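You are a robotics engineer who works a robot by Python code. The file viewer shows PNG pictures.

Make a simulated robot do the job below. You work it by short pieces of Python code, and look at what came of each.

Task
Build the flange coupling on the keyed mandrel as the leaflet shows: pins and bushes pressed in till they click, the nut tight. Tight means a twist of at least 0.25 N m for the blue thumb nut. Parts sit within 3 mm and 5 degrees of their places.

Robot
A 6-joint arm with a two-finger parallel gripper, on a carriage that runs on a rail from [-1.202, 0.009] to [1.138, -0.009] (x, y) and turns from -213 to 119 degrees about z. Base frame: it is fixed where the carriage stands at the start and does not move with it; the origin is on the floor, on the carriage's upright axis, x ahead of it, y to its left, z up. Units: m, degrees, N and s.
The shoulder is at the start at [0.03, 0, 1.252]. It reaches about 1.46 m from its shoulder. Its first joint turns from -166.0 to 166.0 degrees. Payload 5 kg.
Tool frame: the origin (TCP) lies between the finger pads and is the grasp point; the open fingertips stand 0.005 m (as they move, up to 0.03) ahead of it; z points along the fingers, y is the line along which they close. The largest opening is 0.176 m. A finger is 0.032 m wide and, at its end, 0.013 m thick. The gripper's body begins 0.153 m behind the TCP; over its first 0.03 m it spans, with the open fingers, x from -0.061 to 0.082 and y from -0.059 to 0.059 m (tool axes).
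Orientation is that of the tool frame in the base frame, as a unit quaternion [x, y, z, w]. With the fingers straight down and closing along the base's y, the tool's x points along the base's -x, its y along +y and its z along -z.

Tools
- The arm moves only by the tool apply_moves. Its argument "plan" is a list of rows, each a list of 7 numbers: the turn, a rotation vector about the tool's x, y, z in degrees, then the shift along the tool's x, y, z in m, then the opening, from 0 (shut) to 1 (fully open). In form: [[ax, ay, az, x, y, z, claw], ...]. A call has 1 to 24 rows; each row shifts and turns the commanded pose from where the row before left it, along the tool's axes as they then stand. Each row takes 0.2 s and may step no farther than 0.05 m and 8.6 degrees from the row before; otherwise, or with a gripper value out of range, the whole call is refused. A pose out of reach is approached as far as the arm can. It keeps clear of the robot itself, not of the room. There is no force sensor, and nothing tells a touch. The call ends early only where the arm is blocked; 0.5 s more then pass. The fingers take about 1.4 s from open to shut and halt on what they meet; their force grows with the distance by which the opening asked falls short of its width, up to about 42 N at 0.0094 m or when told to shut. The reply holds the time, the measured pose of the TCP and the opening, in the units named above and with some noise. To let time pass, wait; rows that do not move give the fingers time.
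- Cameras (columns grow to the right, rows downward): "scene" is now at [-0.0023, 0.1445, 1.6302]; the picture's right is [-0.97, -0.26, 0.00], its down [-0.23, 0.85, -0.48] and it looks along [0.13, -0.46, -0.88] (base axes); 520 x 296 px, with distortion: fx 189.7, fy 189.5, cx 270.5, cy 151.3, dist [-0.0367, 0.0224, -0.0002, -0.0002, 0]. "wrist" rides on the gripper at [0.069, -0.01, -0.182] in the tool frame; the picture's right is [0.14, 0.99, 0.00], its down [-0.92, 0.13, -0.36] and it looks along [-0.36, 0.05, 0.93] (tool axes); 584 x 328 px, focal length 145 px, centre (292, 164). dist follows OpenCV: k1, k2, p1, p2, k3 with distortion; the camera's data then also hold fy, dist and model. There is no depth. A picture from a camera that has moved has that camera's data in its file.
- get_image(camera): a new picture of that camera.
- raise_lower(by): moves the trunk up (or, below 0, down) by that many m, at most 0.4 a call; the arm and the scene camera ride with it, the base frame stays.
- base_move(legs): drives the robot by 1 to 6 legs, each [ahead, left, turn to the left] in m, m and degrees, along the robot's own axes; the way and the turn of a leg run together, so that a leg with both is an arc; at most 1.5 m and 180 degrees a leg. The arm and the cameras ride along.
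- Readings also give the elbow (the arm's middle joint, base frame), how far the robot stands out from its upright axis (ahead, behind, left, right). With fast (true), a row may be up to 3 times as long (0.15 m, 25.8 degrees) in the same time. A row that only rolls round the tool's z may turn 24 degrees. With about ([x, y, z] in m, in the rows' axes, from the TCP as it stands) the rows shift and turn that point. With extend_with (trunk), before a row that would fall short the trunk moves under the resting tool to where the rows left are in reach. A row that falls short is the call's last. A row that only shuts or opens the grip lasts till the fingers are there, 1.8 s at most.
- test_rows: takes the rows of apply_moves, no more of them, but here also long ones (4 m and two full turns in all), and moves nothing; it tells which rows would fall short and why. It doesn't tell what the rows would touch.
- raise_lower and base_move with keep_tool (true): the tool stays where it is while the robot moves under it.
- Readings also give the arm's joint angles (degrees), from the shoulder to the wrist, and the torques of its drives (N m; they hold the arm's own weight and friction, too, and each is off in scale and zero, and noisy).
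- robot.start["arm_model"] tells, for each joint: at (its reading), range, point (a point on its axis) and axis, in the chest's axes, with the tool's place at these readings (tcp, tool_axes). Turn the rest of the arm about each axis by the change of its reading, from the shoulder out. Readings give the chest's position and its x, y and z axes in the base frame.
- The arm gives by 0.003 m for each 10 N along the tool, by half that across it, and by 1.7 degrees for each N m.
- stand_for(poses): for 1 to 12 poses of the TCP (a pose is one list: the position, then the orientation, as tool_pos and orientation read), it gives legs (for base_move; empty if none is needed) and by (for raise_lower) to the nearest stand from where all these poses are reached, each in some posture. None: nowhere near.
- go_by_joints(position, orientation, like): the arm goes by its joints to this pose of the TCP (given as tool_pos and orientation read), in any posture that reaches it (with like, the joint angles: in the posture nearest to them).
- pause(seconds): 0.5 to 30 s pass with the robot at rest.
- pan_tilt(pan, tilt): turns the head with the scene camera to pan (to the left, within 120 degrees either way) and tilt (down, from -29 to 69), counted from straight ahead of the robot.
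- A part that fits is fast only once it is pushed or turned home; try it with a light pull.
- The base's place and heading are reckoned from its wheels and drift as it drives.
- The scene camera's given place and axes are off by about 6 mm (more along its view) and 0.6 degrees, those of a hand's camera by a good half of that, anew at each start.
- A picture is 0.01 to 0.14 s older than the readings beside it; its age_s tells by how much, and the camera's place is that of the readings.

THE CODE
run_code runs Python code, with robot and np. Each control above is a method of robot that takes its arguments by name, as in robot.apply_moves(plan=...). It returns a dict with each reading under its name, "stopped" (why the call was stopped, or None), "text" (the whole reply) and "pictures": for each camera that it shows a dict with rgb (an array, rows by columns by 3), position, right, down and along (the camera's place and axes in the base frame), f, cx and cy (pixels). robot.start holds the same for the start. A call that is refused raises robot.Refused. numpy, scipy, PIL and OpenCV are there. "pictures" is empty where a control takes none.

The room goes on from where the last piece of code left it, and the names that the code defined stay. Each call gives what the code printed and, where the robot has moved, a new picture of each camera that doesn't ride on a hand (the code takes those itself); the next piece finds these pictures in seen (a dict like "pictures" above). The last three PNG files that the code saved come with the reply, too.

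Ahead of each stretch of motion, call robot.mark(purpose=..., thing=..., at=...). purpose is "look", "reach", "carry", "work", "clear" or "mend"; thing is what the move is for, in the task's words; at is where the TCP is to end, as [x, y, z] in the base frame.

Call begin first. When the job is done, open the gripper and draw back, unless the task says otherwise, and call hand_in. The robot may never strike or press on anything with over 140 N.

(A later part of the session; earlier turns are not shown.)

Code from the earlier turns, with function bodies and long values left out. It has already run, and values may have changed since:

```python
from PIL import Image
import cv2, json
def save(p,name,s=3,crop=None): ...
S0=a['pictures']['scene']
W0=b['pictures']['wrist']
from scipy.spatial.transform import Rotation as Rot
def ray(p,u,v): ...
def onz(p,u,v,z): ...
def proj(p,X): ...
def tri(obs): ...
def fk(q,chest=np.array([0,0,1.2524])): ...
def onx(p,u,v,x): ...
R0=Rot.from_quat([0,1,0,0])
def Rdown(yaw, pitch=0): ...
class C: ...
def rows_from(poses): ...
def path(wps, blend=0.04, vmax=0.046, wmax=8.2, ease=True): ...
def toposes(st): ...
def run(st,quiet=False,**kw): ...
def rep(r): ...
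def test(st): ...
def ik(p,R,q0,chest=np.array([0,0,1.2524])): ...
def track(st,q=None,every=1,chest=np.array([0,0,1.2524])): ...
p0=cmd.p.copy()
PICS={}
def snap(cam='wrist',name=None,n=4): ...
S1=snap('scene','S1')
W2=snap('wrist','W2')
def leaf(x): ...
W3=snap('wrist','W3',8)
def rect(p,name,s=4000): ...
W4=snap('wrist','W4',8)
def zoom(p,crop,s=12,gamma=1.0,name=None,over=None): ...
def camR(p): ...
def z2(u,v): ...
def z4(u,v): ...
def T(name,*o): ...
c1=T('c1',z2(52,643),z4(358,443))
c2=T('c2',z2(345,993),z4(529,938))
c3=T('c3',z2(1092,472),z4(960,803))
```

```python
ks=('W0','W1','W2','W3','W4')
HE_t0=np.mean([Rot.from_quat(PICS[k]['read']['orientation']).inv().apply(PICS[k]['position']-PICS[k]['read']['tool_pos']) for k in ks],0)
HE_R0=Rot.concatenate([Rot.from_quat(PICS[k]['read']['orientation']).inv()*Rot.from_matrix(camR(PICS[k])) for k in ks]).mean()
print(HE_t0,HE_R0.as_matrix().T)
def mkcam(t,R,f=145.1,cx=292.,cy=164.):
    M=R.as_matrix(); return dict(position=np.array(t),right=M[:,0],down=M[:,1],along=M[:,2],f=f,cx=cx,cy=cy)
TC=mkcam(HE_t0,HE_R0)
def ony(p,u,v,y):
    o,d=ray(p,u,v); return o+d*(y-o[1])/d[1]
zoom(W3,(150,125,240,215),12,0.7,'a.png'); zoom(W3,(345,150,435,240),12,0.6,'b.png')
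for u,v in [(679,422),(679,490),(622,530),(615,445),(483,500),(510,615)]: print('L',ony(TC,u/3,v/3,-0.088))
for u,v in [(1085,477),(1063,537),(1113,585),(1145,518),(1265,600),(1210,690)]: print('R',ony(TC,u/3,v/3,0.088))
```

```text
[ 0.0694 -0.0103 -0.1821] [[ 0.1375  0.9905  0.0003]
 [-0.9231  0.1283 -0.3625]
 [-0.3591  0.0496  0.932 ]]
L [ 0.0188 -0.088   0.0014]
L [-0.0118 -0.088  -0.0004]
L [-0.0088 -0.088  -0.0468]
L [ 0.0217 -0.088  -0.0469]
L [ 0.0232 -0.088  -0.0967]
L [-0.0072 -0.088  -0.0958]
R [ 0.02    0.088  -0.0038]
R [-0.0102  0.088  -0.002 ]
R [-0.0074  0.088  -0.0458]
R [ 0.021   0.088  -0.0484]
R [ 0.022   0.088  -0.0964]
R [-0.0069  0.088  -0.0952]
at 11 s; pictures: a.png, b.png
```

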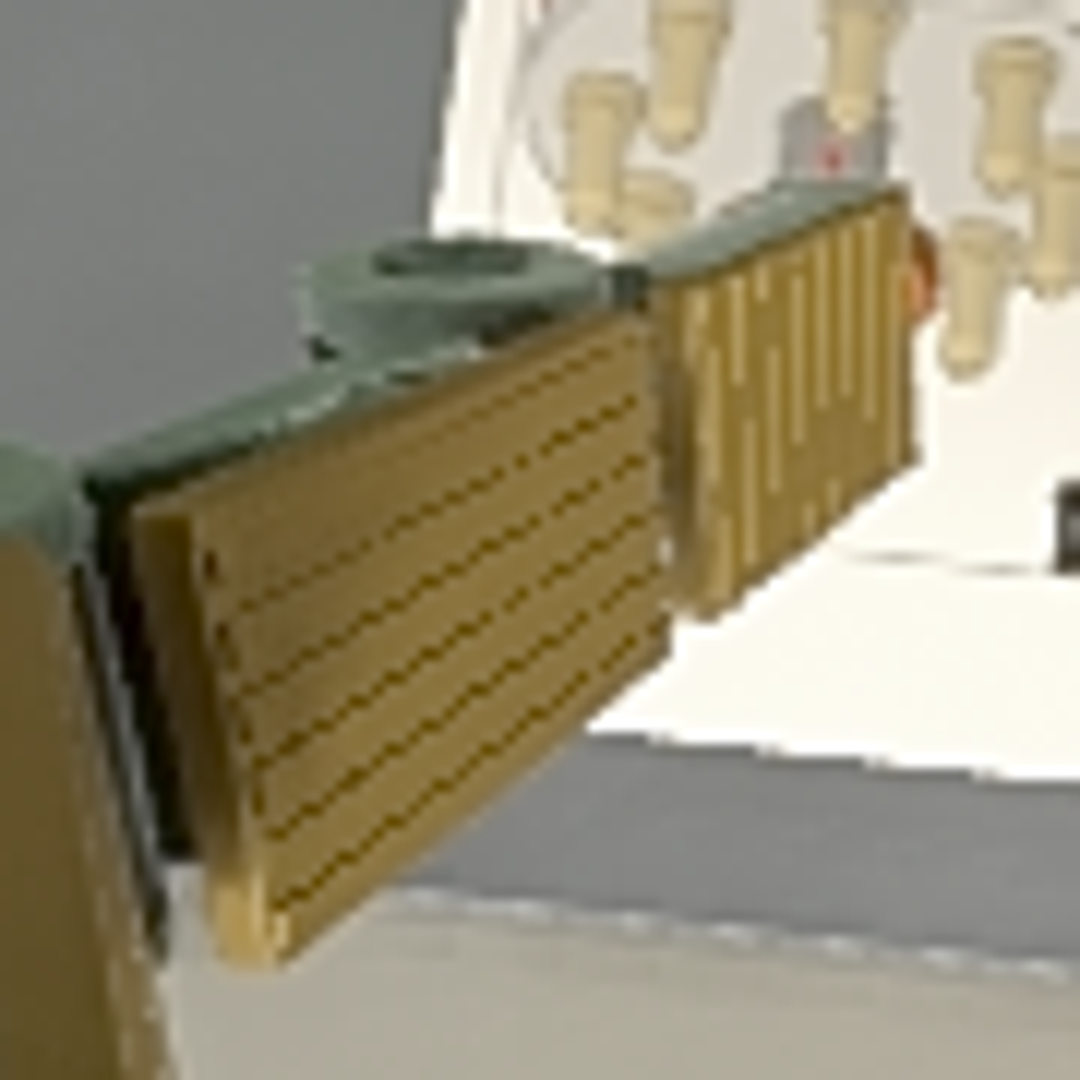

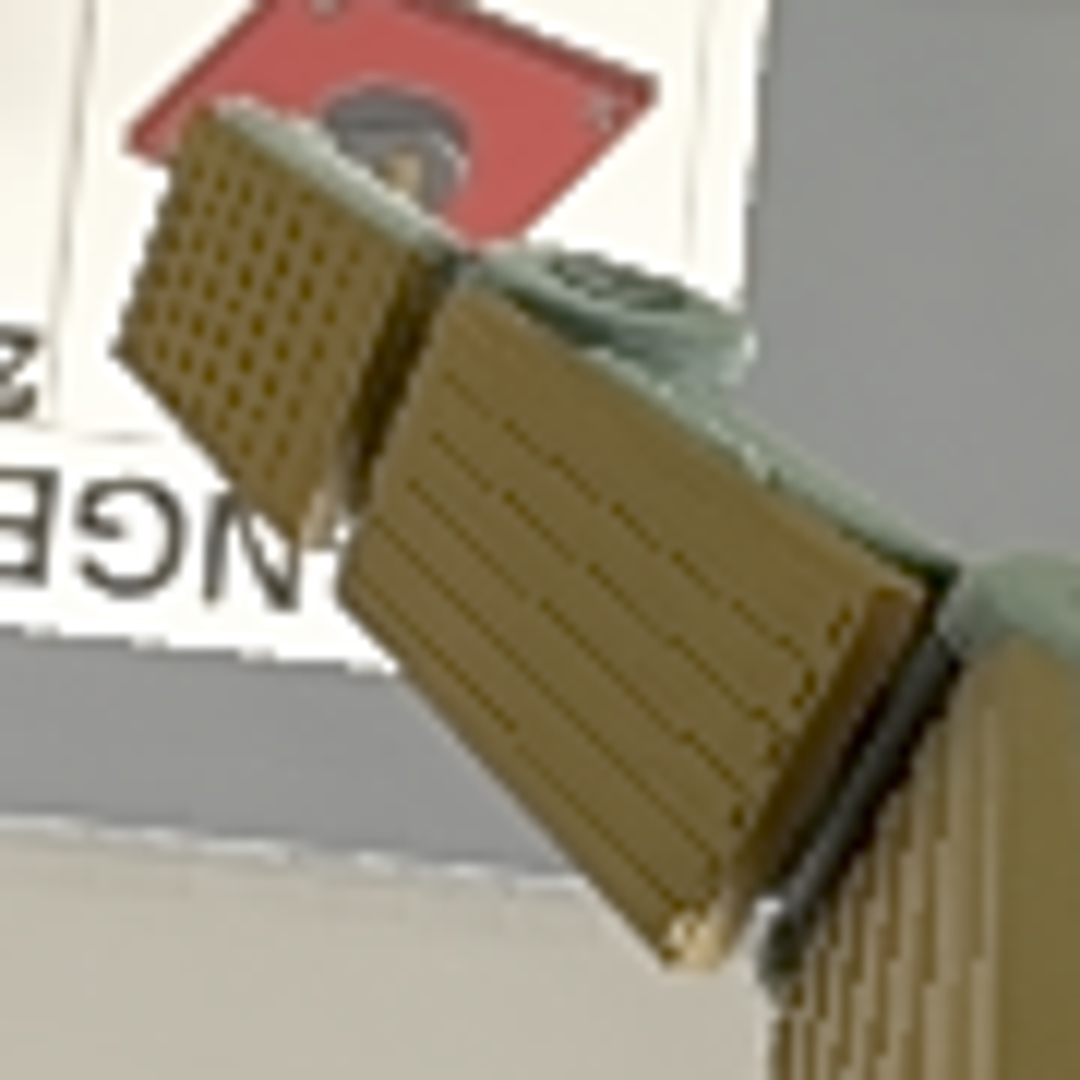

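```python
st=path([(0.58,-0.432,0.97,-30,0,0.94),(0.6135,-0.423,0.92,-30,0,0.92)],blend=0.05); run(st)
W5=snap('wrist','W5',8); save(W5,'w.png',3)
```

```text
t 12.7 pos [0.6154, -0.4222, 0.9213] err mm [1.9 0.8 1.3] rot err [-0.05  0.25  0.23] w 0.1618 q [35.8, 31.9, 0.0, 107.2, -0.1, 41.0, -5.8] tq [0.73, -69.15, 0.37, -21.5, 0.32, -1.04, 0.29] chest 1.0527
at 13 s; pictures: scene, w.png
```

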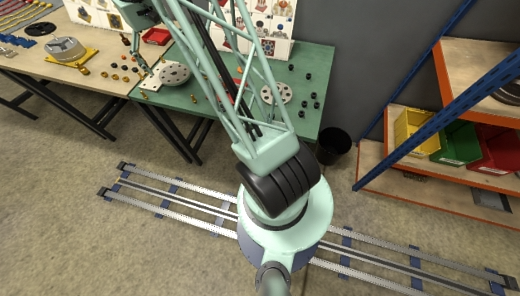

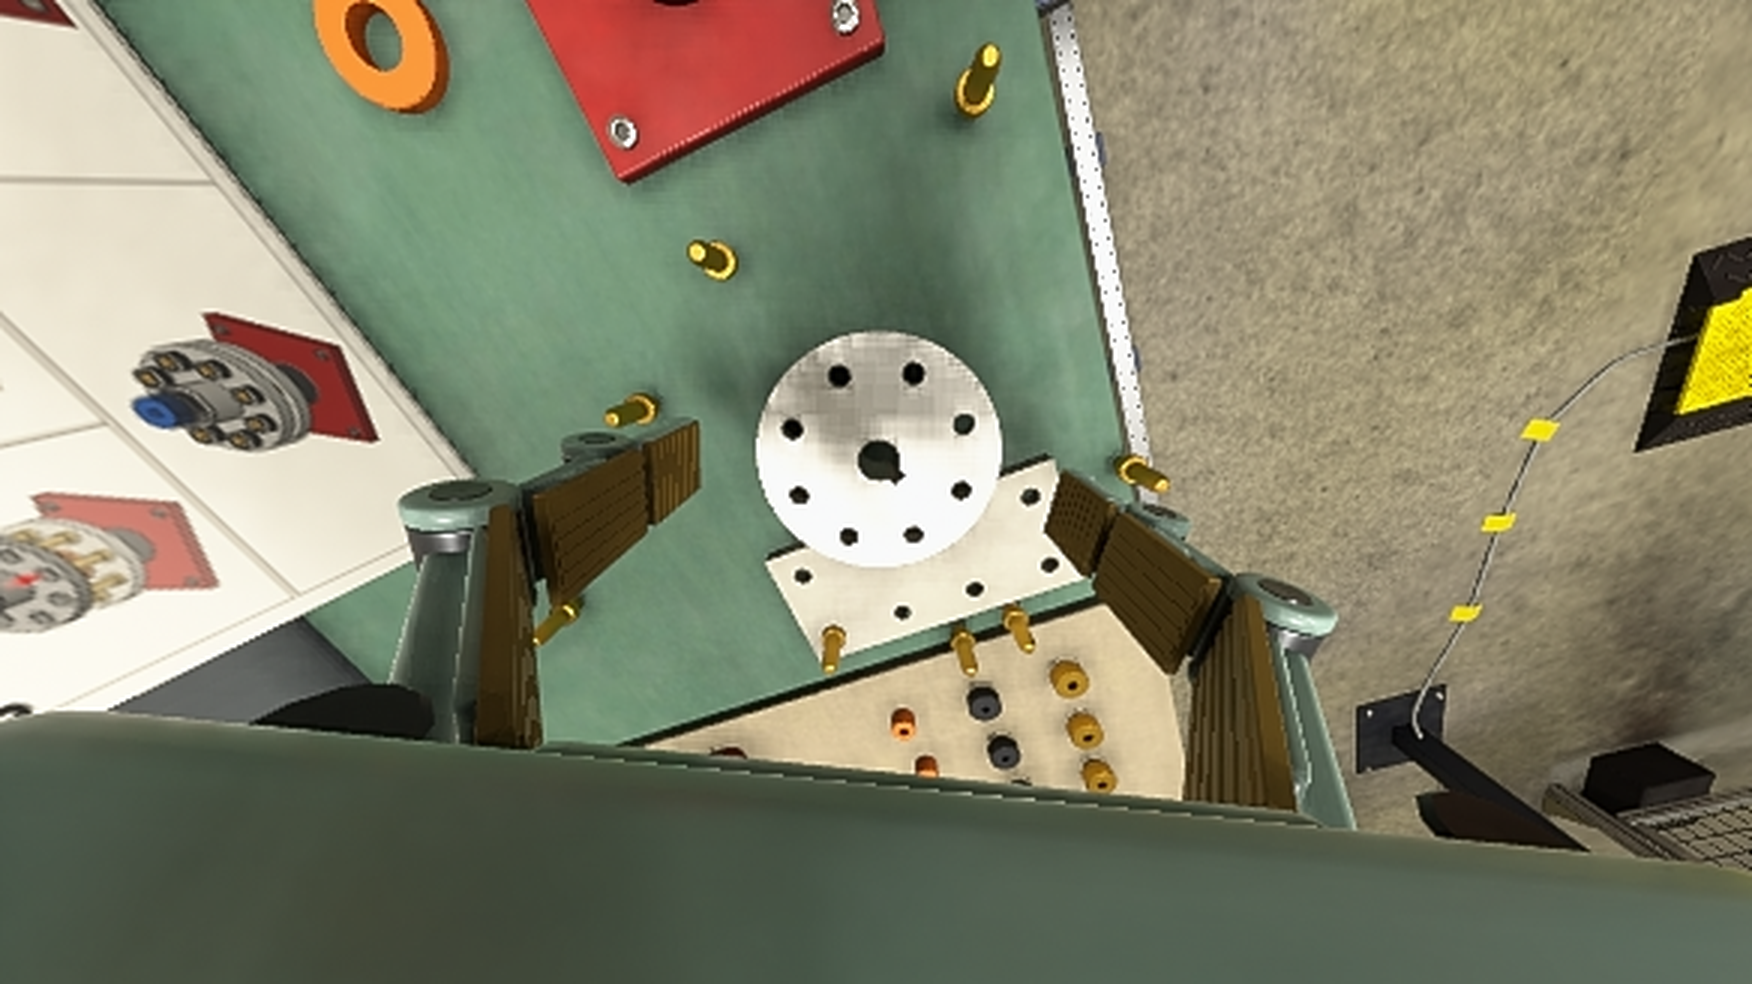

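```python
src='''
import numpy as np, cv2
from scipy.spatial.transform import Rotation as Rot
from scipy.ndimage import map_coordinates, spline_filter
from scipy.optimize import least_squares
CH=dict(R=(1,0,0),G=(0,1,0),B=(0,0,1),L=(.3,.59,.11),RG=(1,-1,0),RB=(1,0,-1),BR=(-1,0,1),GB=(0,1,-1))
def chan(p,c):
    key='ch_'+str(c)
    if key not in p:
        im=p['f32'] if 'f32' in p else p['rgb'].astype(np.float32)
        p[key]=spline_filter((im@np.array(CH.get(c,c),np.float32)).astype(np.float64),3)
    return p[key]
def samp(p,c,uv):
    return map_coordinates(chan(p,c),[uv[...,1]-.5,uv[...,0]-.5],order=3,prefilter=False,mode='nearest')
def pproj(cam,X):
    Y=(X-cam[0])@cam[1]
    return np.stack([292+cam[2]*Y[...,0]/Y[...,2],164+cam[2]*Y[...,1]/Y[...,2]],-1)
def findedge(p,c,uv,nr,pol,rng,thr):
    # pol=+1: value rises along nr, -1 falls, 0 either
    t=np.arange(-rng-.6,rng+.601,0.1)
    v=samp(p,c,uv[:,None,:]+t[None,:,None]*nr[:,None,:])
    g=(v[:,10:]-v[:,:-10]); tt=t[5:-5]
    g=g*pol if pol else np.abs(g)
    i=np.argmax(g,1); ok=(i>0)&(i<g.shape[1]-1); i=np.clip(i,1,g.shape[1]-2); r=np.arange(len(i))
    a,b,cc=g[r,i-1],g[r,i],g[r,i+1]
    d=tt[i]+0.1*0.5*(a-cc)/np.minimum(a-2*b+cc,-1e-9)
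    ok&=(b>thr)&(uv[:,0]>2)&(uv[:,0]<582)&(uv[:,1]>2)&(uv[:,1]<326)
    return uv+d[:,None]*nr,ok
def circ(c,r,a0=0,a1=360,n=40):
    # returns points and outward-shifted points
    a=np.radians(np.linspace(a0,a1,n,endpoint=(a1-a0)<359.9)); e=np.stack([np.cos(a),np.sin(a),0*a],-1); t=np.stack([-np.sin(a),np.cos(a),0*a],-1)
    return np.array(c)+r*e,t,e
def line(a,b,out,n=20,m=0.06):
    s=np.linspace(m,1-m,n)[:,None]; a=np.array(a);b=np.array(b); t=(b-a)/np.linalg.norm(b-a)
    return a+s*(b-a),np.tile(t,(n,1)),np.tile(np.array(out,float),(n,1))
def sil(cam,c,r,z0,z1,side,n=10):
    d=cam[0][:2]-np.array(c[:2]); D=np.linalg.norm(d); a=np.arctan2(d[1],d[0])+side*np.arccos(min(1,r/D))
    e=np.array([np.cos(a),np.sin(a),0]); b=np.array([c[0],c[1],0])+r*e
    return line(b+[0,0,z0],b+[0,0,z1],e,n,0)
def cat(*cs): return tuple(np.concatenate([c[i] for c in cs]) for i in range(3))
def normals(cam,X,t,e):
    uv=pproj(cam,X); tu=pproj(cam,X+1e-4*t)-uv; nr=np.stack([tu[:,1],-tu[:,0]],-1); nr/=np.linalg.norm(nr,axis=1)[:,None]+1e-12
    s=np.sign(((pproj(cam,X+1e-4*e)-uv)*nr).sum(1)); return uv,nr*s[:,None]
'''
open('vis.py','w').write(src); exec(src)
PAR={}; PRI={}
def setp(**kw):
    for k,v in kw.items(): PAR[k]=np.atleast_1d(np.array(v,float))
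setp(het=[0,0,0],her=[0,0,0],f=145.1); PRI.update(het=(np.zeros(3),0.004),her=(np.zeros(3),0.5),f=(np.array([145.1]),0.1))
def addview(k):
    p=PICS[k]; R1=Rot.from_quat(p['read']['orientation']); p1=np.array(p['read']['tool_pos'])
    R2=Rot.from_matrix(camR(p))*HE_R0.inv(); p2=p['position']-R2.apply(HE_t0)
    p['tR']=Rot.concatenate([R1,R2]).mean(); p['tp']=(p1+p2)/2
    setp(**{k+'t':[0,0,0],k+'r':[0,0,0]}); PRI[k+'t']=(np.zeros(3),0.0004); PRI[k+'r']=(np.zeros(3),0.07)
def toolpose(k,P=PAR):
    p=PICS[k]; return p['tp']+P[k+'t'],Rot.from_rotvec(P[k+'r'],degrees=True)*p['tR']
def he(P=PAR): return HE_t0+P['het'],Rot.from_rotvec(P['her'],degrees=True)*HE_R0
def vcam(k,P=PAR):
    t,R=toolpose(k,P); ht,hR=he(P); return (t+R.apply(ht),(R*hR).as_matrix(),P['f'][0])
def vdict(k):
    c=vcam(k); return mkcam(c[0],Rot.from_matrix(c[1]),c[2])
OBS={}
def addobs(name,view,fn,c,pol,thr=12,sig=0.3,keep=None): OBS[(name,view)]=dict(view=view,fn=fn,c=c,pol=pol,thr=thr,sig=sig,keep=keep)
def measure(keys,rng):
    for key in keys:
        o=OBS[key]; cam=vcam(o['view']); X,t,e=o['fn'](PAR,cam); uv,nr=normals(cam,X,t,e)
        o['uv'],o['ok']=findedge(PICS[o['view']],o['c'],uv,nr,o['pol'],rng,o['thr']); o['nr']=nr
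        if o['keep'] is not None: o['ok']&=o['keep'](uv,X,cam)
PTS=[]  # (view, fn(P)->X, uv, sig)
def solve(free,keys=None,rngs=(2.5,1.5,1.0),pts=(),show=True):
    keys=list(OBS) if keys is None else keys
    idx=np.r_[0,np.cumsum([len(PAR[k]) for k in free])]
    views={OBS[k]['view'] for k in keys}|{q[0] for q in pts}
    def unpack(x):
        P=dict(PAR)
        for k,a,b in zip(free,idx[:-1],idx[1:]): P[k]=x[a:b]
        return P
    def res(x):
        P=unpack(x); cams={v:vcam(v,P) for v in views}; out=[]
        for key in keys:
            o=OBS[key]; cam=cams[o['view']]; uv=pproj(cam,o['fn'](P,cam)[0])
            r=((uv-o['uv'])*o['nr']).sum(1)[o['ok']]/o['sig']; out.append(np.sign(r)*np.sqrt(np.log1p(r*r)))
        for v,fn,uv,sg in pts: out.append((pproj(cams[v],fn(P))-uv)/sg)
        for k in free:
            if k in PRI: out.append((P[k]-PRI[k][0])/PRI[k][1])
        return np.concatenate(out)
    for rng in rngs:
        measure(keys,rng); x0=np.concatenate([PAR[k] for k in free])
        s=least_squares(res,x0,x_scale='jac',max_nfev=25,ftol=1e-5); PAR.update(unpack(s.x))
    try: sd=np.sqrt(np.diag(np.linalg.pinv(s.jac.T@s.jac,rcond=1e-14)))
    except Exception: sd=s.x*np.nan
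    if show:
        for k,a,b in zip(free,idx[:-1],idx[1:]): print(k,np.round(PAR[k],5).tolist(),'+-',np.round(sd[a:b],5).tolist())
    return s
def report(keys=None):
    for key in (keys or OBS):
        o=OBS[key]; cam=vcam(o['view']); uv=pproj(cam,o['fn'](PAR,cam)[0]); r=((uv-o['uv'])*o['nr']).sum(1)[o['ok']]
        print(key,len(r),'/',len(uv),'mean %.2f rms %.2f'%((r.mean(),np.sqrt((r**2).mean())) if len(r) else (0,0)))
def overlay(view,crop,s,name,gamma=0.8,keys=None,extra=()):
    cam=vcam(view); ov=[pproj(cam,o['fn'](PAR,cam)[0]) for k,o in OBS.items() if o['view']==view and (keys is None or k in keys)]
    zoom(PICS[view],crop,s,gamma,name,ov+[pproj(cam,np.atleast_2d(X)) for X in extra])
for k in ('W0','W1','W2','W3','W4','W5'): addview(k)
# coarse point bundle first
setp(m=[0.360,-0.4206],pyaw=0,ph=0.0745,zp=0.835,fl=[0.6137,-0.423],zf=0.867,fyaw=0.5,rb=0.0505,ring=[0.3405,-0.5686,0.8363],nut=[0.2287,-0.5936,0.847])
def corner(P,i):
    a=np.radians(P['pyaw'][0]+225+90*i); return np.array([*(P['m']+P['ph'][0]*2**.5*np.array([np.cos(a),np.sin(a)])),P['zp'][0]])
def hole(P,i):
    a=np.radians(P['fyaw'][0]+45*i); return np.array([*(P['fl']+P['rb'][0]*np.array([np.cos(a),np.sin(a)])),P['zf'][0]])
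pts=[]
def ap(v,fn,u,w,sg=0.5): pts.append((v,fn,np.array([u,w]),sg))
for v,i,u,w in [('W2',0,385+52/9,643/9),('W2',1,385+345/9,993/9),('W2',2,385+1092/9,472/9),('W4',0,200+358/7,443/7),('W4',1,200+529/7,938/7),('W4',2,200+960/7,803/7),('W4',3,200+863/7,258/7),('W5',1,624/3,180/3),('W5',2,885/3,42/3),('W0',0,200+681/8,170+630/8),('W0',3,200+902/8,170+654/8)]: ap(v,lambda P,i=i:corner(P,i),u,w,0.7)
for i,(u,w) in enumerate([(903,1483),(988,1424),(1008,1334),(943,1260),(829,1254),(742,1322),(734,1413),(800,1478)]): ap('W4',lambda P,i=i:hole(P,i),200+u/7,w/7)
for i,(u,w) in enumerate([(914,535),(961,490),(963,424),(913,373),(839,376),(792,429),(798,495),(849,537)]): ap('W5',lambda P,i=i:hole(P,i),u/3,w/3)
for i,(u,w) in [(4,(917,1115)),(3,(1125,1042)),(2,(1253,1073))]: ap('W2',lambda P,i=i:hole(P,i),385+u/9,w/9)
for v,u,w in [('W2',1020/3,285/3),('W4',567/3,135/3),('W0',200+532/8,170+562/8)]: ap(v,lambda P:P['nut'],u,w)
VW=['W0','W2','W4','W5']; CAL=['het','her','f']+[k+s for k in VW for s in 'tr']
s=solve(CAL+['m','pyaw','ph','zp','fl','zf','fyaw','rb','nut'],[],(1,),pts); print(s.fun[:2*len(pts)].round(1))
```

```text
het [-0.00228, 0.0018, 0.00141] +- [0.00282, 0.00236, 0.00357]
her [0.30805, -0.0532, 0.02787] +- [0.17157, 0.16836, 0.12363]
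f [145.10657] +- [0.09965]
W0t [-1e-05, -1e-05, -1e-05] +- [0.0004, 0.0004, 0.0004]
W0r [-0.00537, 0.0082, -0.00123] +- [0.06945, 0.06828, 0.06875]
W2t [-2e-05, -6e-05, -3e-05] +- [0.0004, 0.0004, 0.0004]
W2r [-0.01155, 0.00753, -0.00905] +- [0.06857, 0.06861, 0.06614]
W4t [0.00011, 0.00016, 0.0] +- [0.00037, 0.00035, 0.00038]
W4r [0.01658, -0.01852, 0.00279] +- [0.06749, 0.06665, 0.06547]
W5t [-8e-05, -8e-05, 4e-05] +- [0.00038, 0.00037, 0.00039]
W5r [-0.00469, 0.01295, 0.00095] +- [0.06947, 0.06931, 0.06754]
m [0.36366, -0.42143] +- [0.0022, 0.00255]
pyaw [-0.07397] +- [0.24703]
ph [0.07479] +- [0.00036]
zp [0.8299] +- [0.00375]
fl [0.623, -0.42431] +- [0.00242, 0.0027]
zf [0.85935] +- [0.0042]
fyaw [2.50982] +- [0.30696]
rb [0.05245] +- [0.00041]
nut [0.23008, -0.59629, 0.84324] +- [0.00209, 0.00295, 0.00385]
[ 0.4  0.2  0.1 -0.2 -0.4 -0.3  0.6  0.4  0.  -0.1  0.2  0.2 -0.3 -0.1 -1.1  0.3  0.6 -0.1 -0.2 -0.4  0.2 -0.5  0.1  0.   0.3  0.5  0.1 -0.1  0.   0.1  0.2
  0.1  0.2 -0.4 -0.2  0.   0.1  0.  -0.5 -0.3 -0.1  0.3  0.4 -0.2 -0.1  0.3 -0.2 -0.1 -0.1  0.1  0.5  0.  -0.2 -0.5 -0.7  0.4 -0.   0.2  0.4 -0.3 -0.2 -0.1
  0.1 -0.  -0.2  0.3]
at 13 s; pictures: none, as the robot has not moved
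```

```python
setp(hw=0.0153,tipz=0.004,rf=0.0698,rh=0.0045,rbore=0.0095,tipz5=0.009); PRI['tipz']=(np.array([0.005]),0.0005)
def toW(view,P,cv):
    t,R=toolpose(view,P); M=R.as_matrix(); return cv[0]@M.T+t,cv[1]@M.T,cv[2]@M.T
def pad(view,side,w,tz,which):
    def fn(P,cam):
        y=side*w/2; z=P[tz][0]; h=P['hw'][0]
        cv=dict(tip=line([-h,y,z],[h,y,z],[0,0,1],8,0.15),low=line([-h,y,z-0.003],[-h,y,z-0.035],[-1,0,0],10),up=line([h,y,z-0.006],[h,y,z-0.035],[1,0,0],10))[which]
        return toW(view,P,cv)
    return fn
PAR['het']=np.array([-0.004,0.0018,0.003])
for side in (-1,1):
    for wh in ('tip','low','up'):
        addobs(f'pad{side}{wh}','W3',pad('W3',side,0.1758,'tipz',wh),'B',1)
        addobs(f'pad{side}{wh}','W4',pad('W4',side,0.1758,'tipz',wh),'B',1)
VW=['W0','W2','W3','W4','W5']; CAL=['het','her','f']+[k+s for k in VW for s in 'tr']
s=solve(CAL+['m','pyaw','ph','zp','fl','zf','fyaw','rb','nut','hw','tipz'],None,(3,2,1),pts); report()
overlay('W4',(190,130,400,210),8,'a.png'); overlay('W3',(190,130,400,210),8,'b.png')
```

```text
het [-0.00536, 0.00031, 0.00577] +- [0.00036, 0.00047, 0.00055]
her [0.18306, 0.16209, 0.08742] +- [0.11237, 0.12582, 0.05896]
f [145.08478] +- [0.09928]
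W0t [3e-05, -5e-05, 4e-05] +- [0.0004, 0.0004, 0.0004]
W0r [-0.01106, -0.01675, -0.01404] +- [0.0688, 0.06719, 0.06704]
W2t [-0.00019, 0.00017, -0.00019] +- [0.00039, 0.00038, 0.00039]
W2r [-0.00334, 0.06091, 0.03379] +- [0.06666, 0.06491, 0.06229]
W3t [0.0, 0.0, 0.0] +- [0.0004, 0.0004, 0.0004]
W3r [-0.0, 0.0, -0.0] +- [0.07, 0.07, 0.07]
W4t [0.00025, 3e-05, 0.00014] +- [0.00036, 0.00033, 0.00038]
W4r [0.00549, -0.03584, 0.01484] +- [0.06697, 0.06603, 0.06424]
W5t [-9e-05, -0.00015, 2e-05] +- [0.00038, 0.00036, 0.00039]
W5r [-0.00845, 0.01059, 0.00178] +- [0.06936, 0.06919, 0.06753]
m [0.36495, -0.42317] +- [0.00075, 0.00061]
pyaw [-0.0713] +- [0.23605]
ph [0.07493] +- [0.00034]
zp [0.82567] +- [0.00116]
fl [0.62396, -0.42625] +- [0.00074, 0.00048]
zf [0.85589] +- [0.00154]
fyaw [2.44299] +- [0.28512]
rb [0.0522] +- [0.00036]
nut [0.23099, -0.59865, 0.83774] +- [0.00106, 0.00091, 0.00157]
hw [0.01599] +- [6e-05]
tipz [0.00474] +- [0.00049]
('pad-1tip', 'W3') 7 / 8 mean 0.06 rms 0.17
('pad-1tip', 'W4') 8 / 8 mean 0.05 rms 0.06
('pad-1low', 'W3') 10 / 10 mean -0.05 rms 0.13
('pad-1low', 'W4') 10 / 10 mean -0.13 rms 0.20
('pad-1up', 'W3') 10 / 10 mean -0.09 rms 0.22
('pad-1up', 'W4') 10 / 10 mean 0.01 rms 0.20
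('pad1tip', 'W3') 8 / 8 mean -0.04 rms 0.21
('pad1tip', 'W4') 8 / 8 mean -0.05 rms 0.16
('pad1low', 'W3') 9 / 10 mean 0.14 rms 0.17
('pad1low', 'W4') 10 / 10 mean 0.03 rms 0.10
('pad1up', 'W3') 9 / 10 mean 0.13 rms 0.19
('pad1up', 'W4') 9 / 10 mean -0.04 rms 0.22
at 13 s; pictures: a.png, b.png
```

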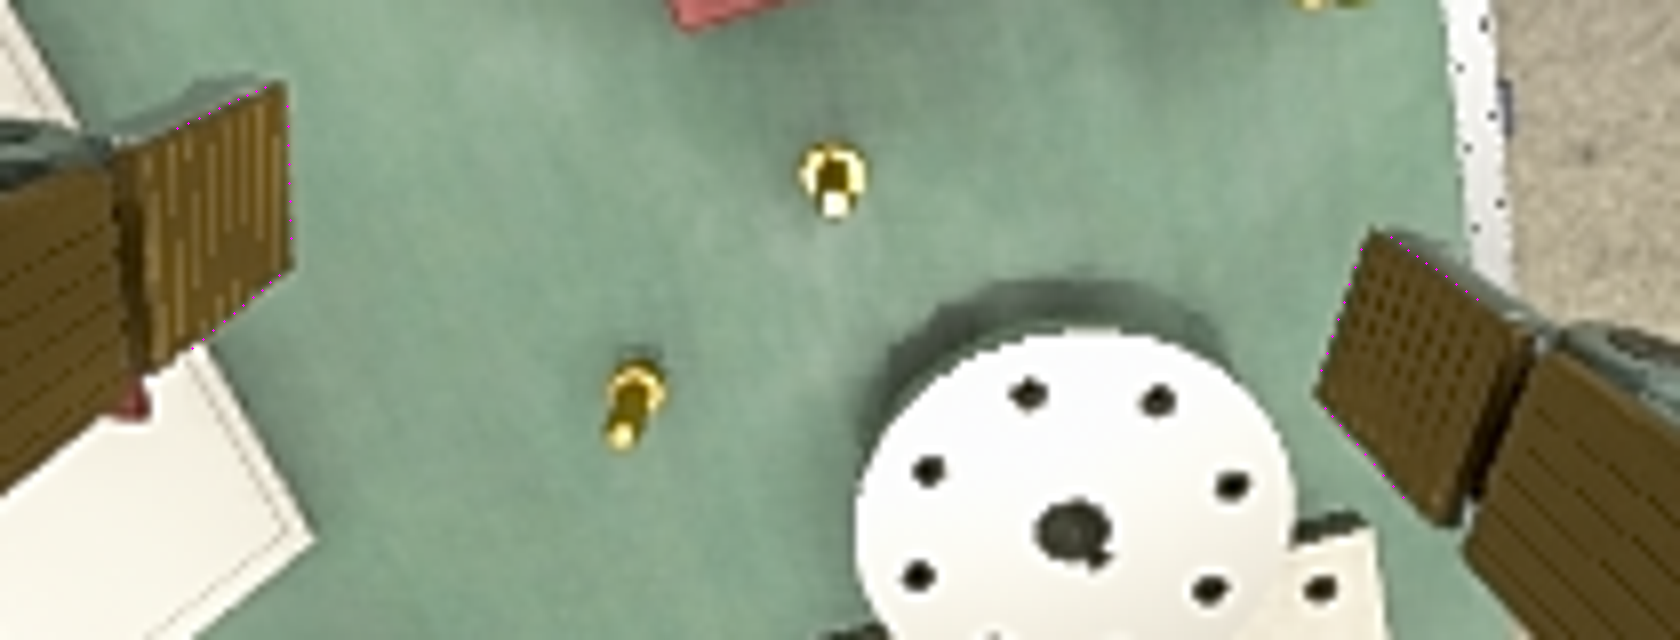

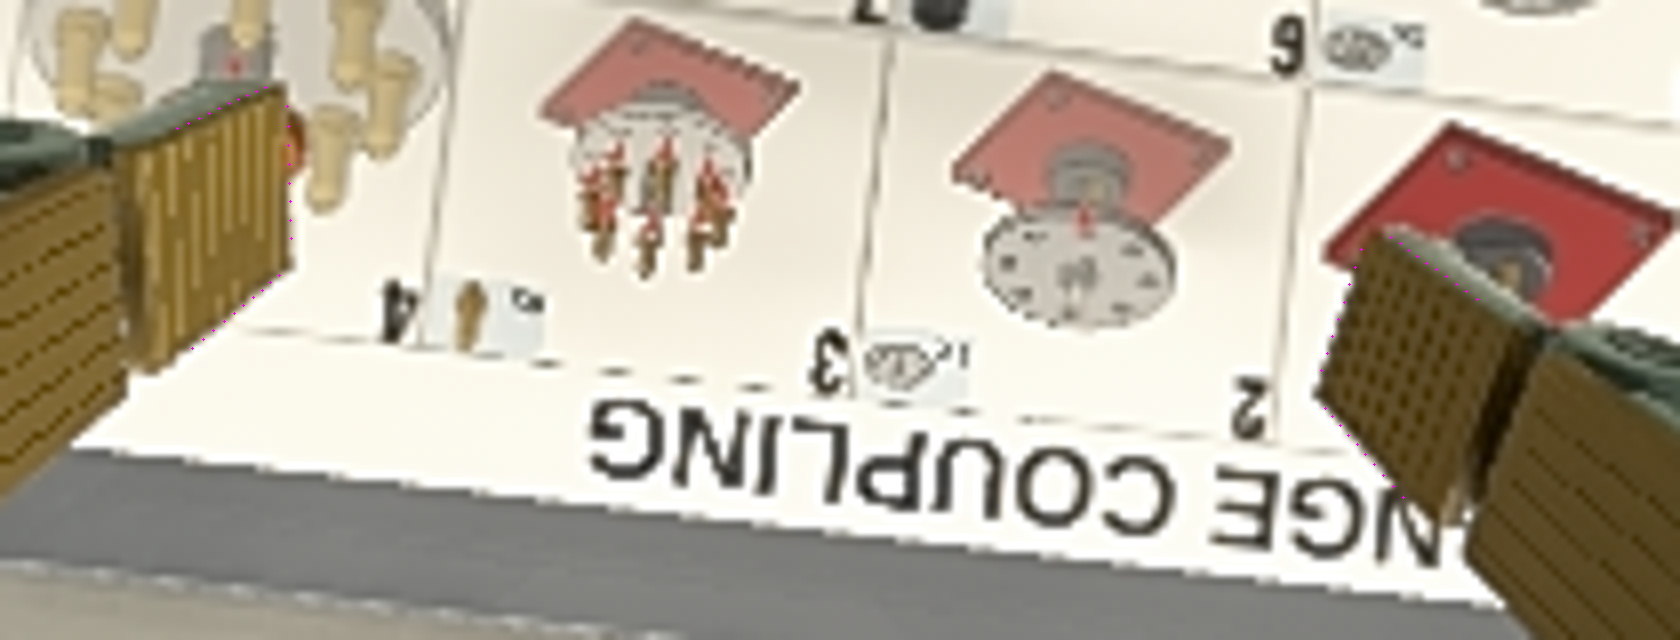

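```python
def plate_fn(P,cam):
    cs=[]
    for i in range(4):
        a,b=corner(P,i),corner(P,i+1); o=(a+b)/2-np.array([*P['m'],P['zp'][0]]); cs.append(line(a,b,o/np.linalg.norm(o),20))
    return cat(*cs)
def body(uv): return uv[:,1]<240+0.075*(uv[:,0]-100)
for v in ('W2','W4','W5'): addobs('plate',v,plate_fn,'R',-1,20)
setp(rcol=0.024,zcol=0.848,rring=0.0235,rringi=0.0105,rnut=0.018,wash=[0.345,-0.31,0.823],rwash=0.02,rwashi=0.005)
PAR['ring']=onz(vdict('W4'),200+205/7,720/7,0.826); PAR['wash']=onz(vdict('W4'),200+1014/7,458/7,0.822)
def C3(P,k,z): return [*P[k][:2],P[z][0]]
for v in ('W2','W4','W5'):
    addobs('flrim',v,lambda P,cam:circ(C3(P,'fl','zf'),P['rf'][0],n=60),'R',-1,40)
    addobs('flholes',v,lambda P,cam:cat(*[circ(hole(P,i),P['rh'][0],n=10) for i in range(8)]),'L',1,30)
    addobs('flbore',v,lambda P,cam:circ(C3(P,'fl','zf'),P['rbore'][0],60,350,20),'L',1,30)
    addobs('ringo',v,lambda P,cam:circ(P['ring'],P['rring'][0]),'R',-1,25)
    addobs('ringi',v,lambda P,cam:circ(P['ring'],P['rringi'][0],n=20),'R',1,25)
for v in ('W2','W4'):
    addobs('nuto',v,lambda P,cam:circ(P['nut'],P['rnut'][0]),'BR',-1,15)
    addobs('washo',v,lambda P,cam:circ(P['wash'],P['rwash'][0]),'B',-1,10)
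addobs('collar','W4',lambda P,cam:circ(C3(P,'m','zcol'),P['rcol'][0]),'RG',1,20)
addobs('collar','W2',lambda P,cam:circ(C3(P,'m','zcol'),P['rcol'][0],95,345),'RG',1,15)
for side in (-1,1):
    for wh in ('tip','low','up'): addobs(f'pad{side}{wh}','W5',pad('W5',side,0.1618,'tipz5',wh),'B',1)
GEO=['m','pyaw','ph','zp','fl','zf','fyaw','rb','nut','hw','tipz','tipz5','rf','rh','rbore','rcol','zcol','ring','rring','rringi','rnut','wash','rwash']
s=solve(CAL+GEO,None,(2.5,1.5,1),[q for q in pts if q[0]=='W0']); report()
overlay('W5',(90,0,400,230),5,'a.png'); overlay('W4',(170,20,380,230),7,'b.png'); overlay('W2',(320,0,584,170),6,'c.png')
```

```text
het [-0.00514, 8e-05, 0.00572] +- [0.00023, 0.00029, 0.00052]
her [0.12271, 0.07335, 0.06579] +- [0.06589, 0.07618, 0.04591]
f [145.0782] +- [0.09562]
W0t [1e-05, -9e-05, 2e-05] +- [0.0004, 0.00039, 0.0004]
W0r [-0.01713, -0.00909, -0.02959] +- [0.06839, 0.06452, 0.06613]
W2t [-0.00036, 0.0003, -0.00037] +- [0.00038, 0.00035, 0.00035]
W2r [-0.03908, 0.02517, 0.05191] +- [0.05752, 0.05045, 0.04749]
W3t [-0.0, 0.0, -0.0] +- [0.0004, 0.0004, 0.0004]
W3r [0.0, 0.0, 0.0] +- [0.07, 0.07, 0.07]
W4t [0.00058, 4e-05, 0.00013] +- [0.00029, 0.00028, 0.00028]
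W4r [-0.03116, 0.00733, 0.04663] +- [0.05972, 0.0563, 0.04267]
W5t [-0.00024, -0.00025, 0.00022] +- [0.00035, 0.00033, 0.00032]
W5r [0.01709, 0.00076, -0.00455] +- [0.0619, 0.05978, 0.04355]
m [0.36567, -0.42362] +- [0.00032, 0.00033]
pyaw [-0.29341] +- [0.08959]
ph [0.07396] +- [0.0001]
zp [0.82706] +- [0.00069]
fl [0.62429, -0.4261] +- [0.00046, 0.00035]
zf [0.85673] +- [0.00076]
fyaw [2.40562] +- [0.09631]
rb [0.0521] +- [0.00011]
nut [0.23198, -0.59959, 0.83626] +- [0.0004, 0.00042, 0.00079]
hw [0.01598] +- [5e-05]
tipz [0.0046] +- [0.00048]
tipz5 [0.01027] +- [0.00057]
rf [0.07035] +- [0.00014]
rh [0.00573] +- [5e-05]
rbore [0.01215] +- [0.0001]
rcol [0.02977] +- [0.00011]
zcol [0.84682] +- [0.00082]
ring [0.34681, -0.575, 0.82577] +- [0.00036, 0.00036, 0.00073]
rring [0.02692] +- [8e-05]
rringi [0.01253] +- [0.0001]
rnut [0.01989] +- [9e-05]
wash [0.35018, -0.31521, 0.82334] +- [0.00038, 0.00044, 0.00082]
rwash [0.02073] +- [0.00011]
('pad-1tip', 'W3') 7 / 8 mean 0.04 rms 0.17
('pad-1tip', 'W4') 8 / 8 mean 0.03 rms 0.05
('pad-1low', 'W3') 10 / 10 mean -0.09 rms 0.16
('pad-1low', 'W4') 10 / 10 mean -0.17 rms 0.23
('pad-1up', 'W3') 10 / 10 mean -0.07 rms 0.22
('pad-1up', 'W4') 10 / 10 mean 0.02 rms 0.20
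('pad1tip', 'W3') 8 / 8 mean 0.00 rms 0.20
('pad1tip', 'W4') 8 / 8 mean -0.01 rms 0.15
('pad1low', 'W3') 9 / 10 mean 0.12 rms 0.16
('pad1low', 'W4') 10 / 10 mean 0.01 rms 0.10
('pad1up', 'W3') 9 / 10 mean 0.12 rms 0.20
('pad1up', 'W4') 9 / 10 mean -0.05 rms 0.22
('plate', 'W2') 62 / 80 mean -0.01 rms 0.22
('plate', 'W4') 80 / 80 mean 0.09 rms 0.18
('plate', 'W5') 30 / 80 mean 0.02 rms 0.18
('flrim', 'W2') 34 / 60 mean -0.02 rms 0.21
('flholes', 'W2') 80 / 80 mean 0.01 rms 0.13
('flbore', 'W2') 20 / 20 mean -0.01 rms 0.13
('ringo', 'W2') 40 / 40 mean 0.01 rms 0.14
('ringi', 'W2') 20 / 20 mean 0.06 rms 0.16
('flrim', 'W4') 37 / 60 mean -0.07 rms 0.17
('flholes', 'W4') 80 / 80 mean 0.12 rms 0.20
('flbore', 'W4') 20 / 20 mean 0.09 rms 0.18
('ringo', 'W4') 40 / 40 mean 0.08 rms 0.18
('ringi', 'W4') 20 / 20 mean -0.05 rms 0.18
('flrim', 'W5') 44 / 60 mean 0.01 rms 0.15
('flholes', 'W5') 80 / 80 mean -0.07 rms 0.18
('flbore', 'W5') 20 / 20 mean -0.03 rms 0.13
('ringo', 'W5') 26 / 40 mean -0.11 rms 0.30
('ringi', 'W5') 17 / 20 mean -0.12 rms 0.40
('nuto', 'W2') 40 / 40 mean -0.28 rms 0.36
('washo', 'W2') 12 / 40 mean -0.03 rms 0.18
('nuto', 'W4') 40 / 40 mean 0.11 rms 0.17
('washo', 'W4') 38 / 40 mean 0.01 rms 0.18
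('collar', 'W4') 27 / 40 mean 0.00 rms 0.08
('collar', 'W2') 23 / 40 mean -0.07 rms 0.21
('pad-1tip', 'W5') 8 / 8 mean 0.08 rms 0.11
('pad-1low', 'W5') 10 / 10 mean -0.09 rms 0.19
('pad-1up', 'W5') 10 / 10 mean -0.19 rms 0.29
('pad1tip', 'W5') 8 / 8 mean -0.11 rms 0.20
('pad1low', 'W5') 10 / 10 mean 0.19 rms 0.24
('pad1up', 'W5') 9 / 10 mean 0.08 rms 0.37
at 13 s; pictures: a.png, b.png, c.png
```

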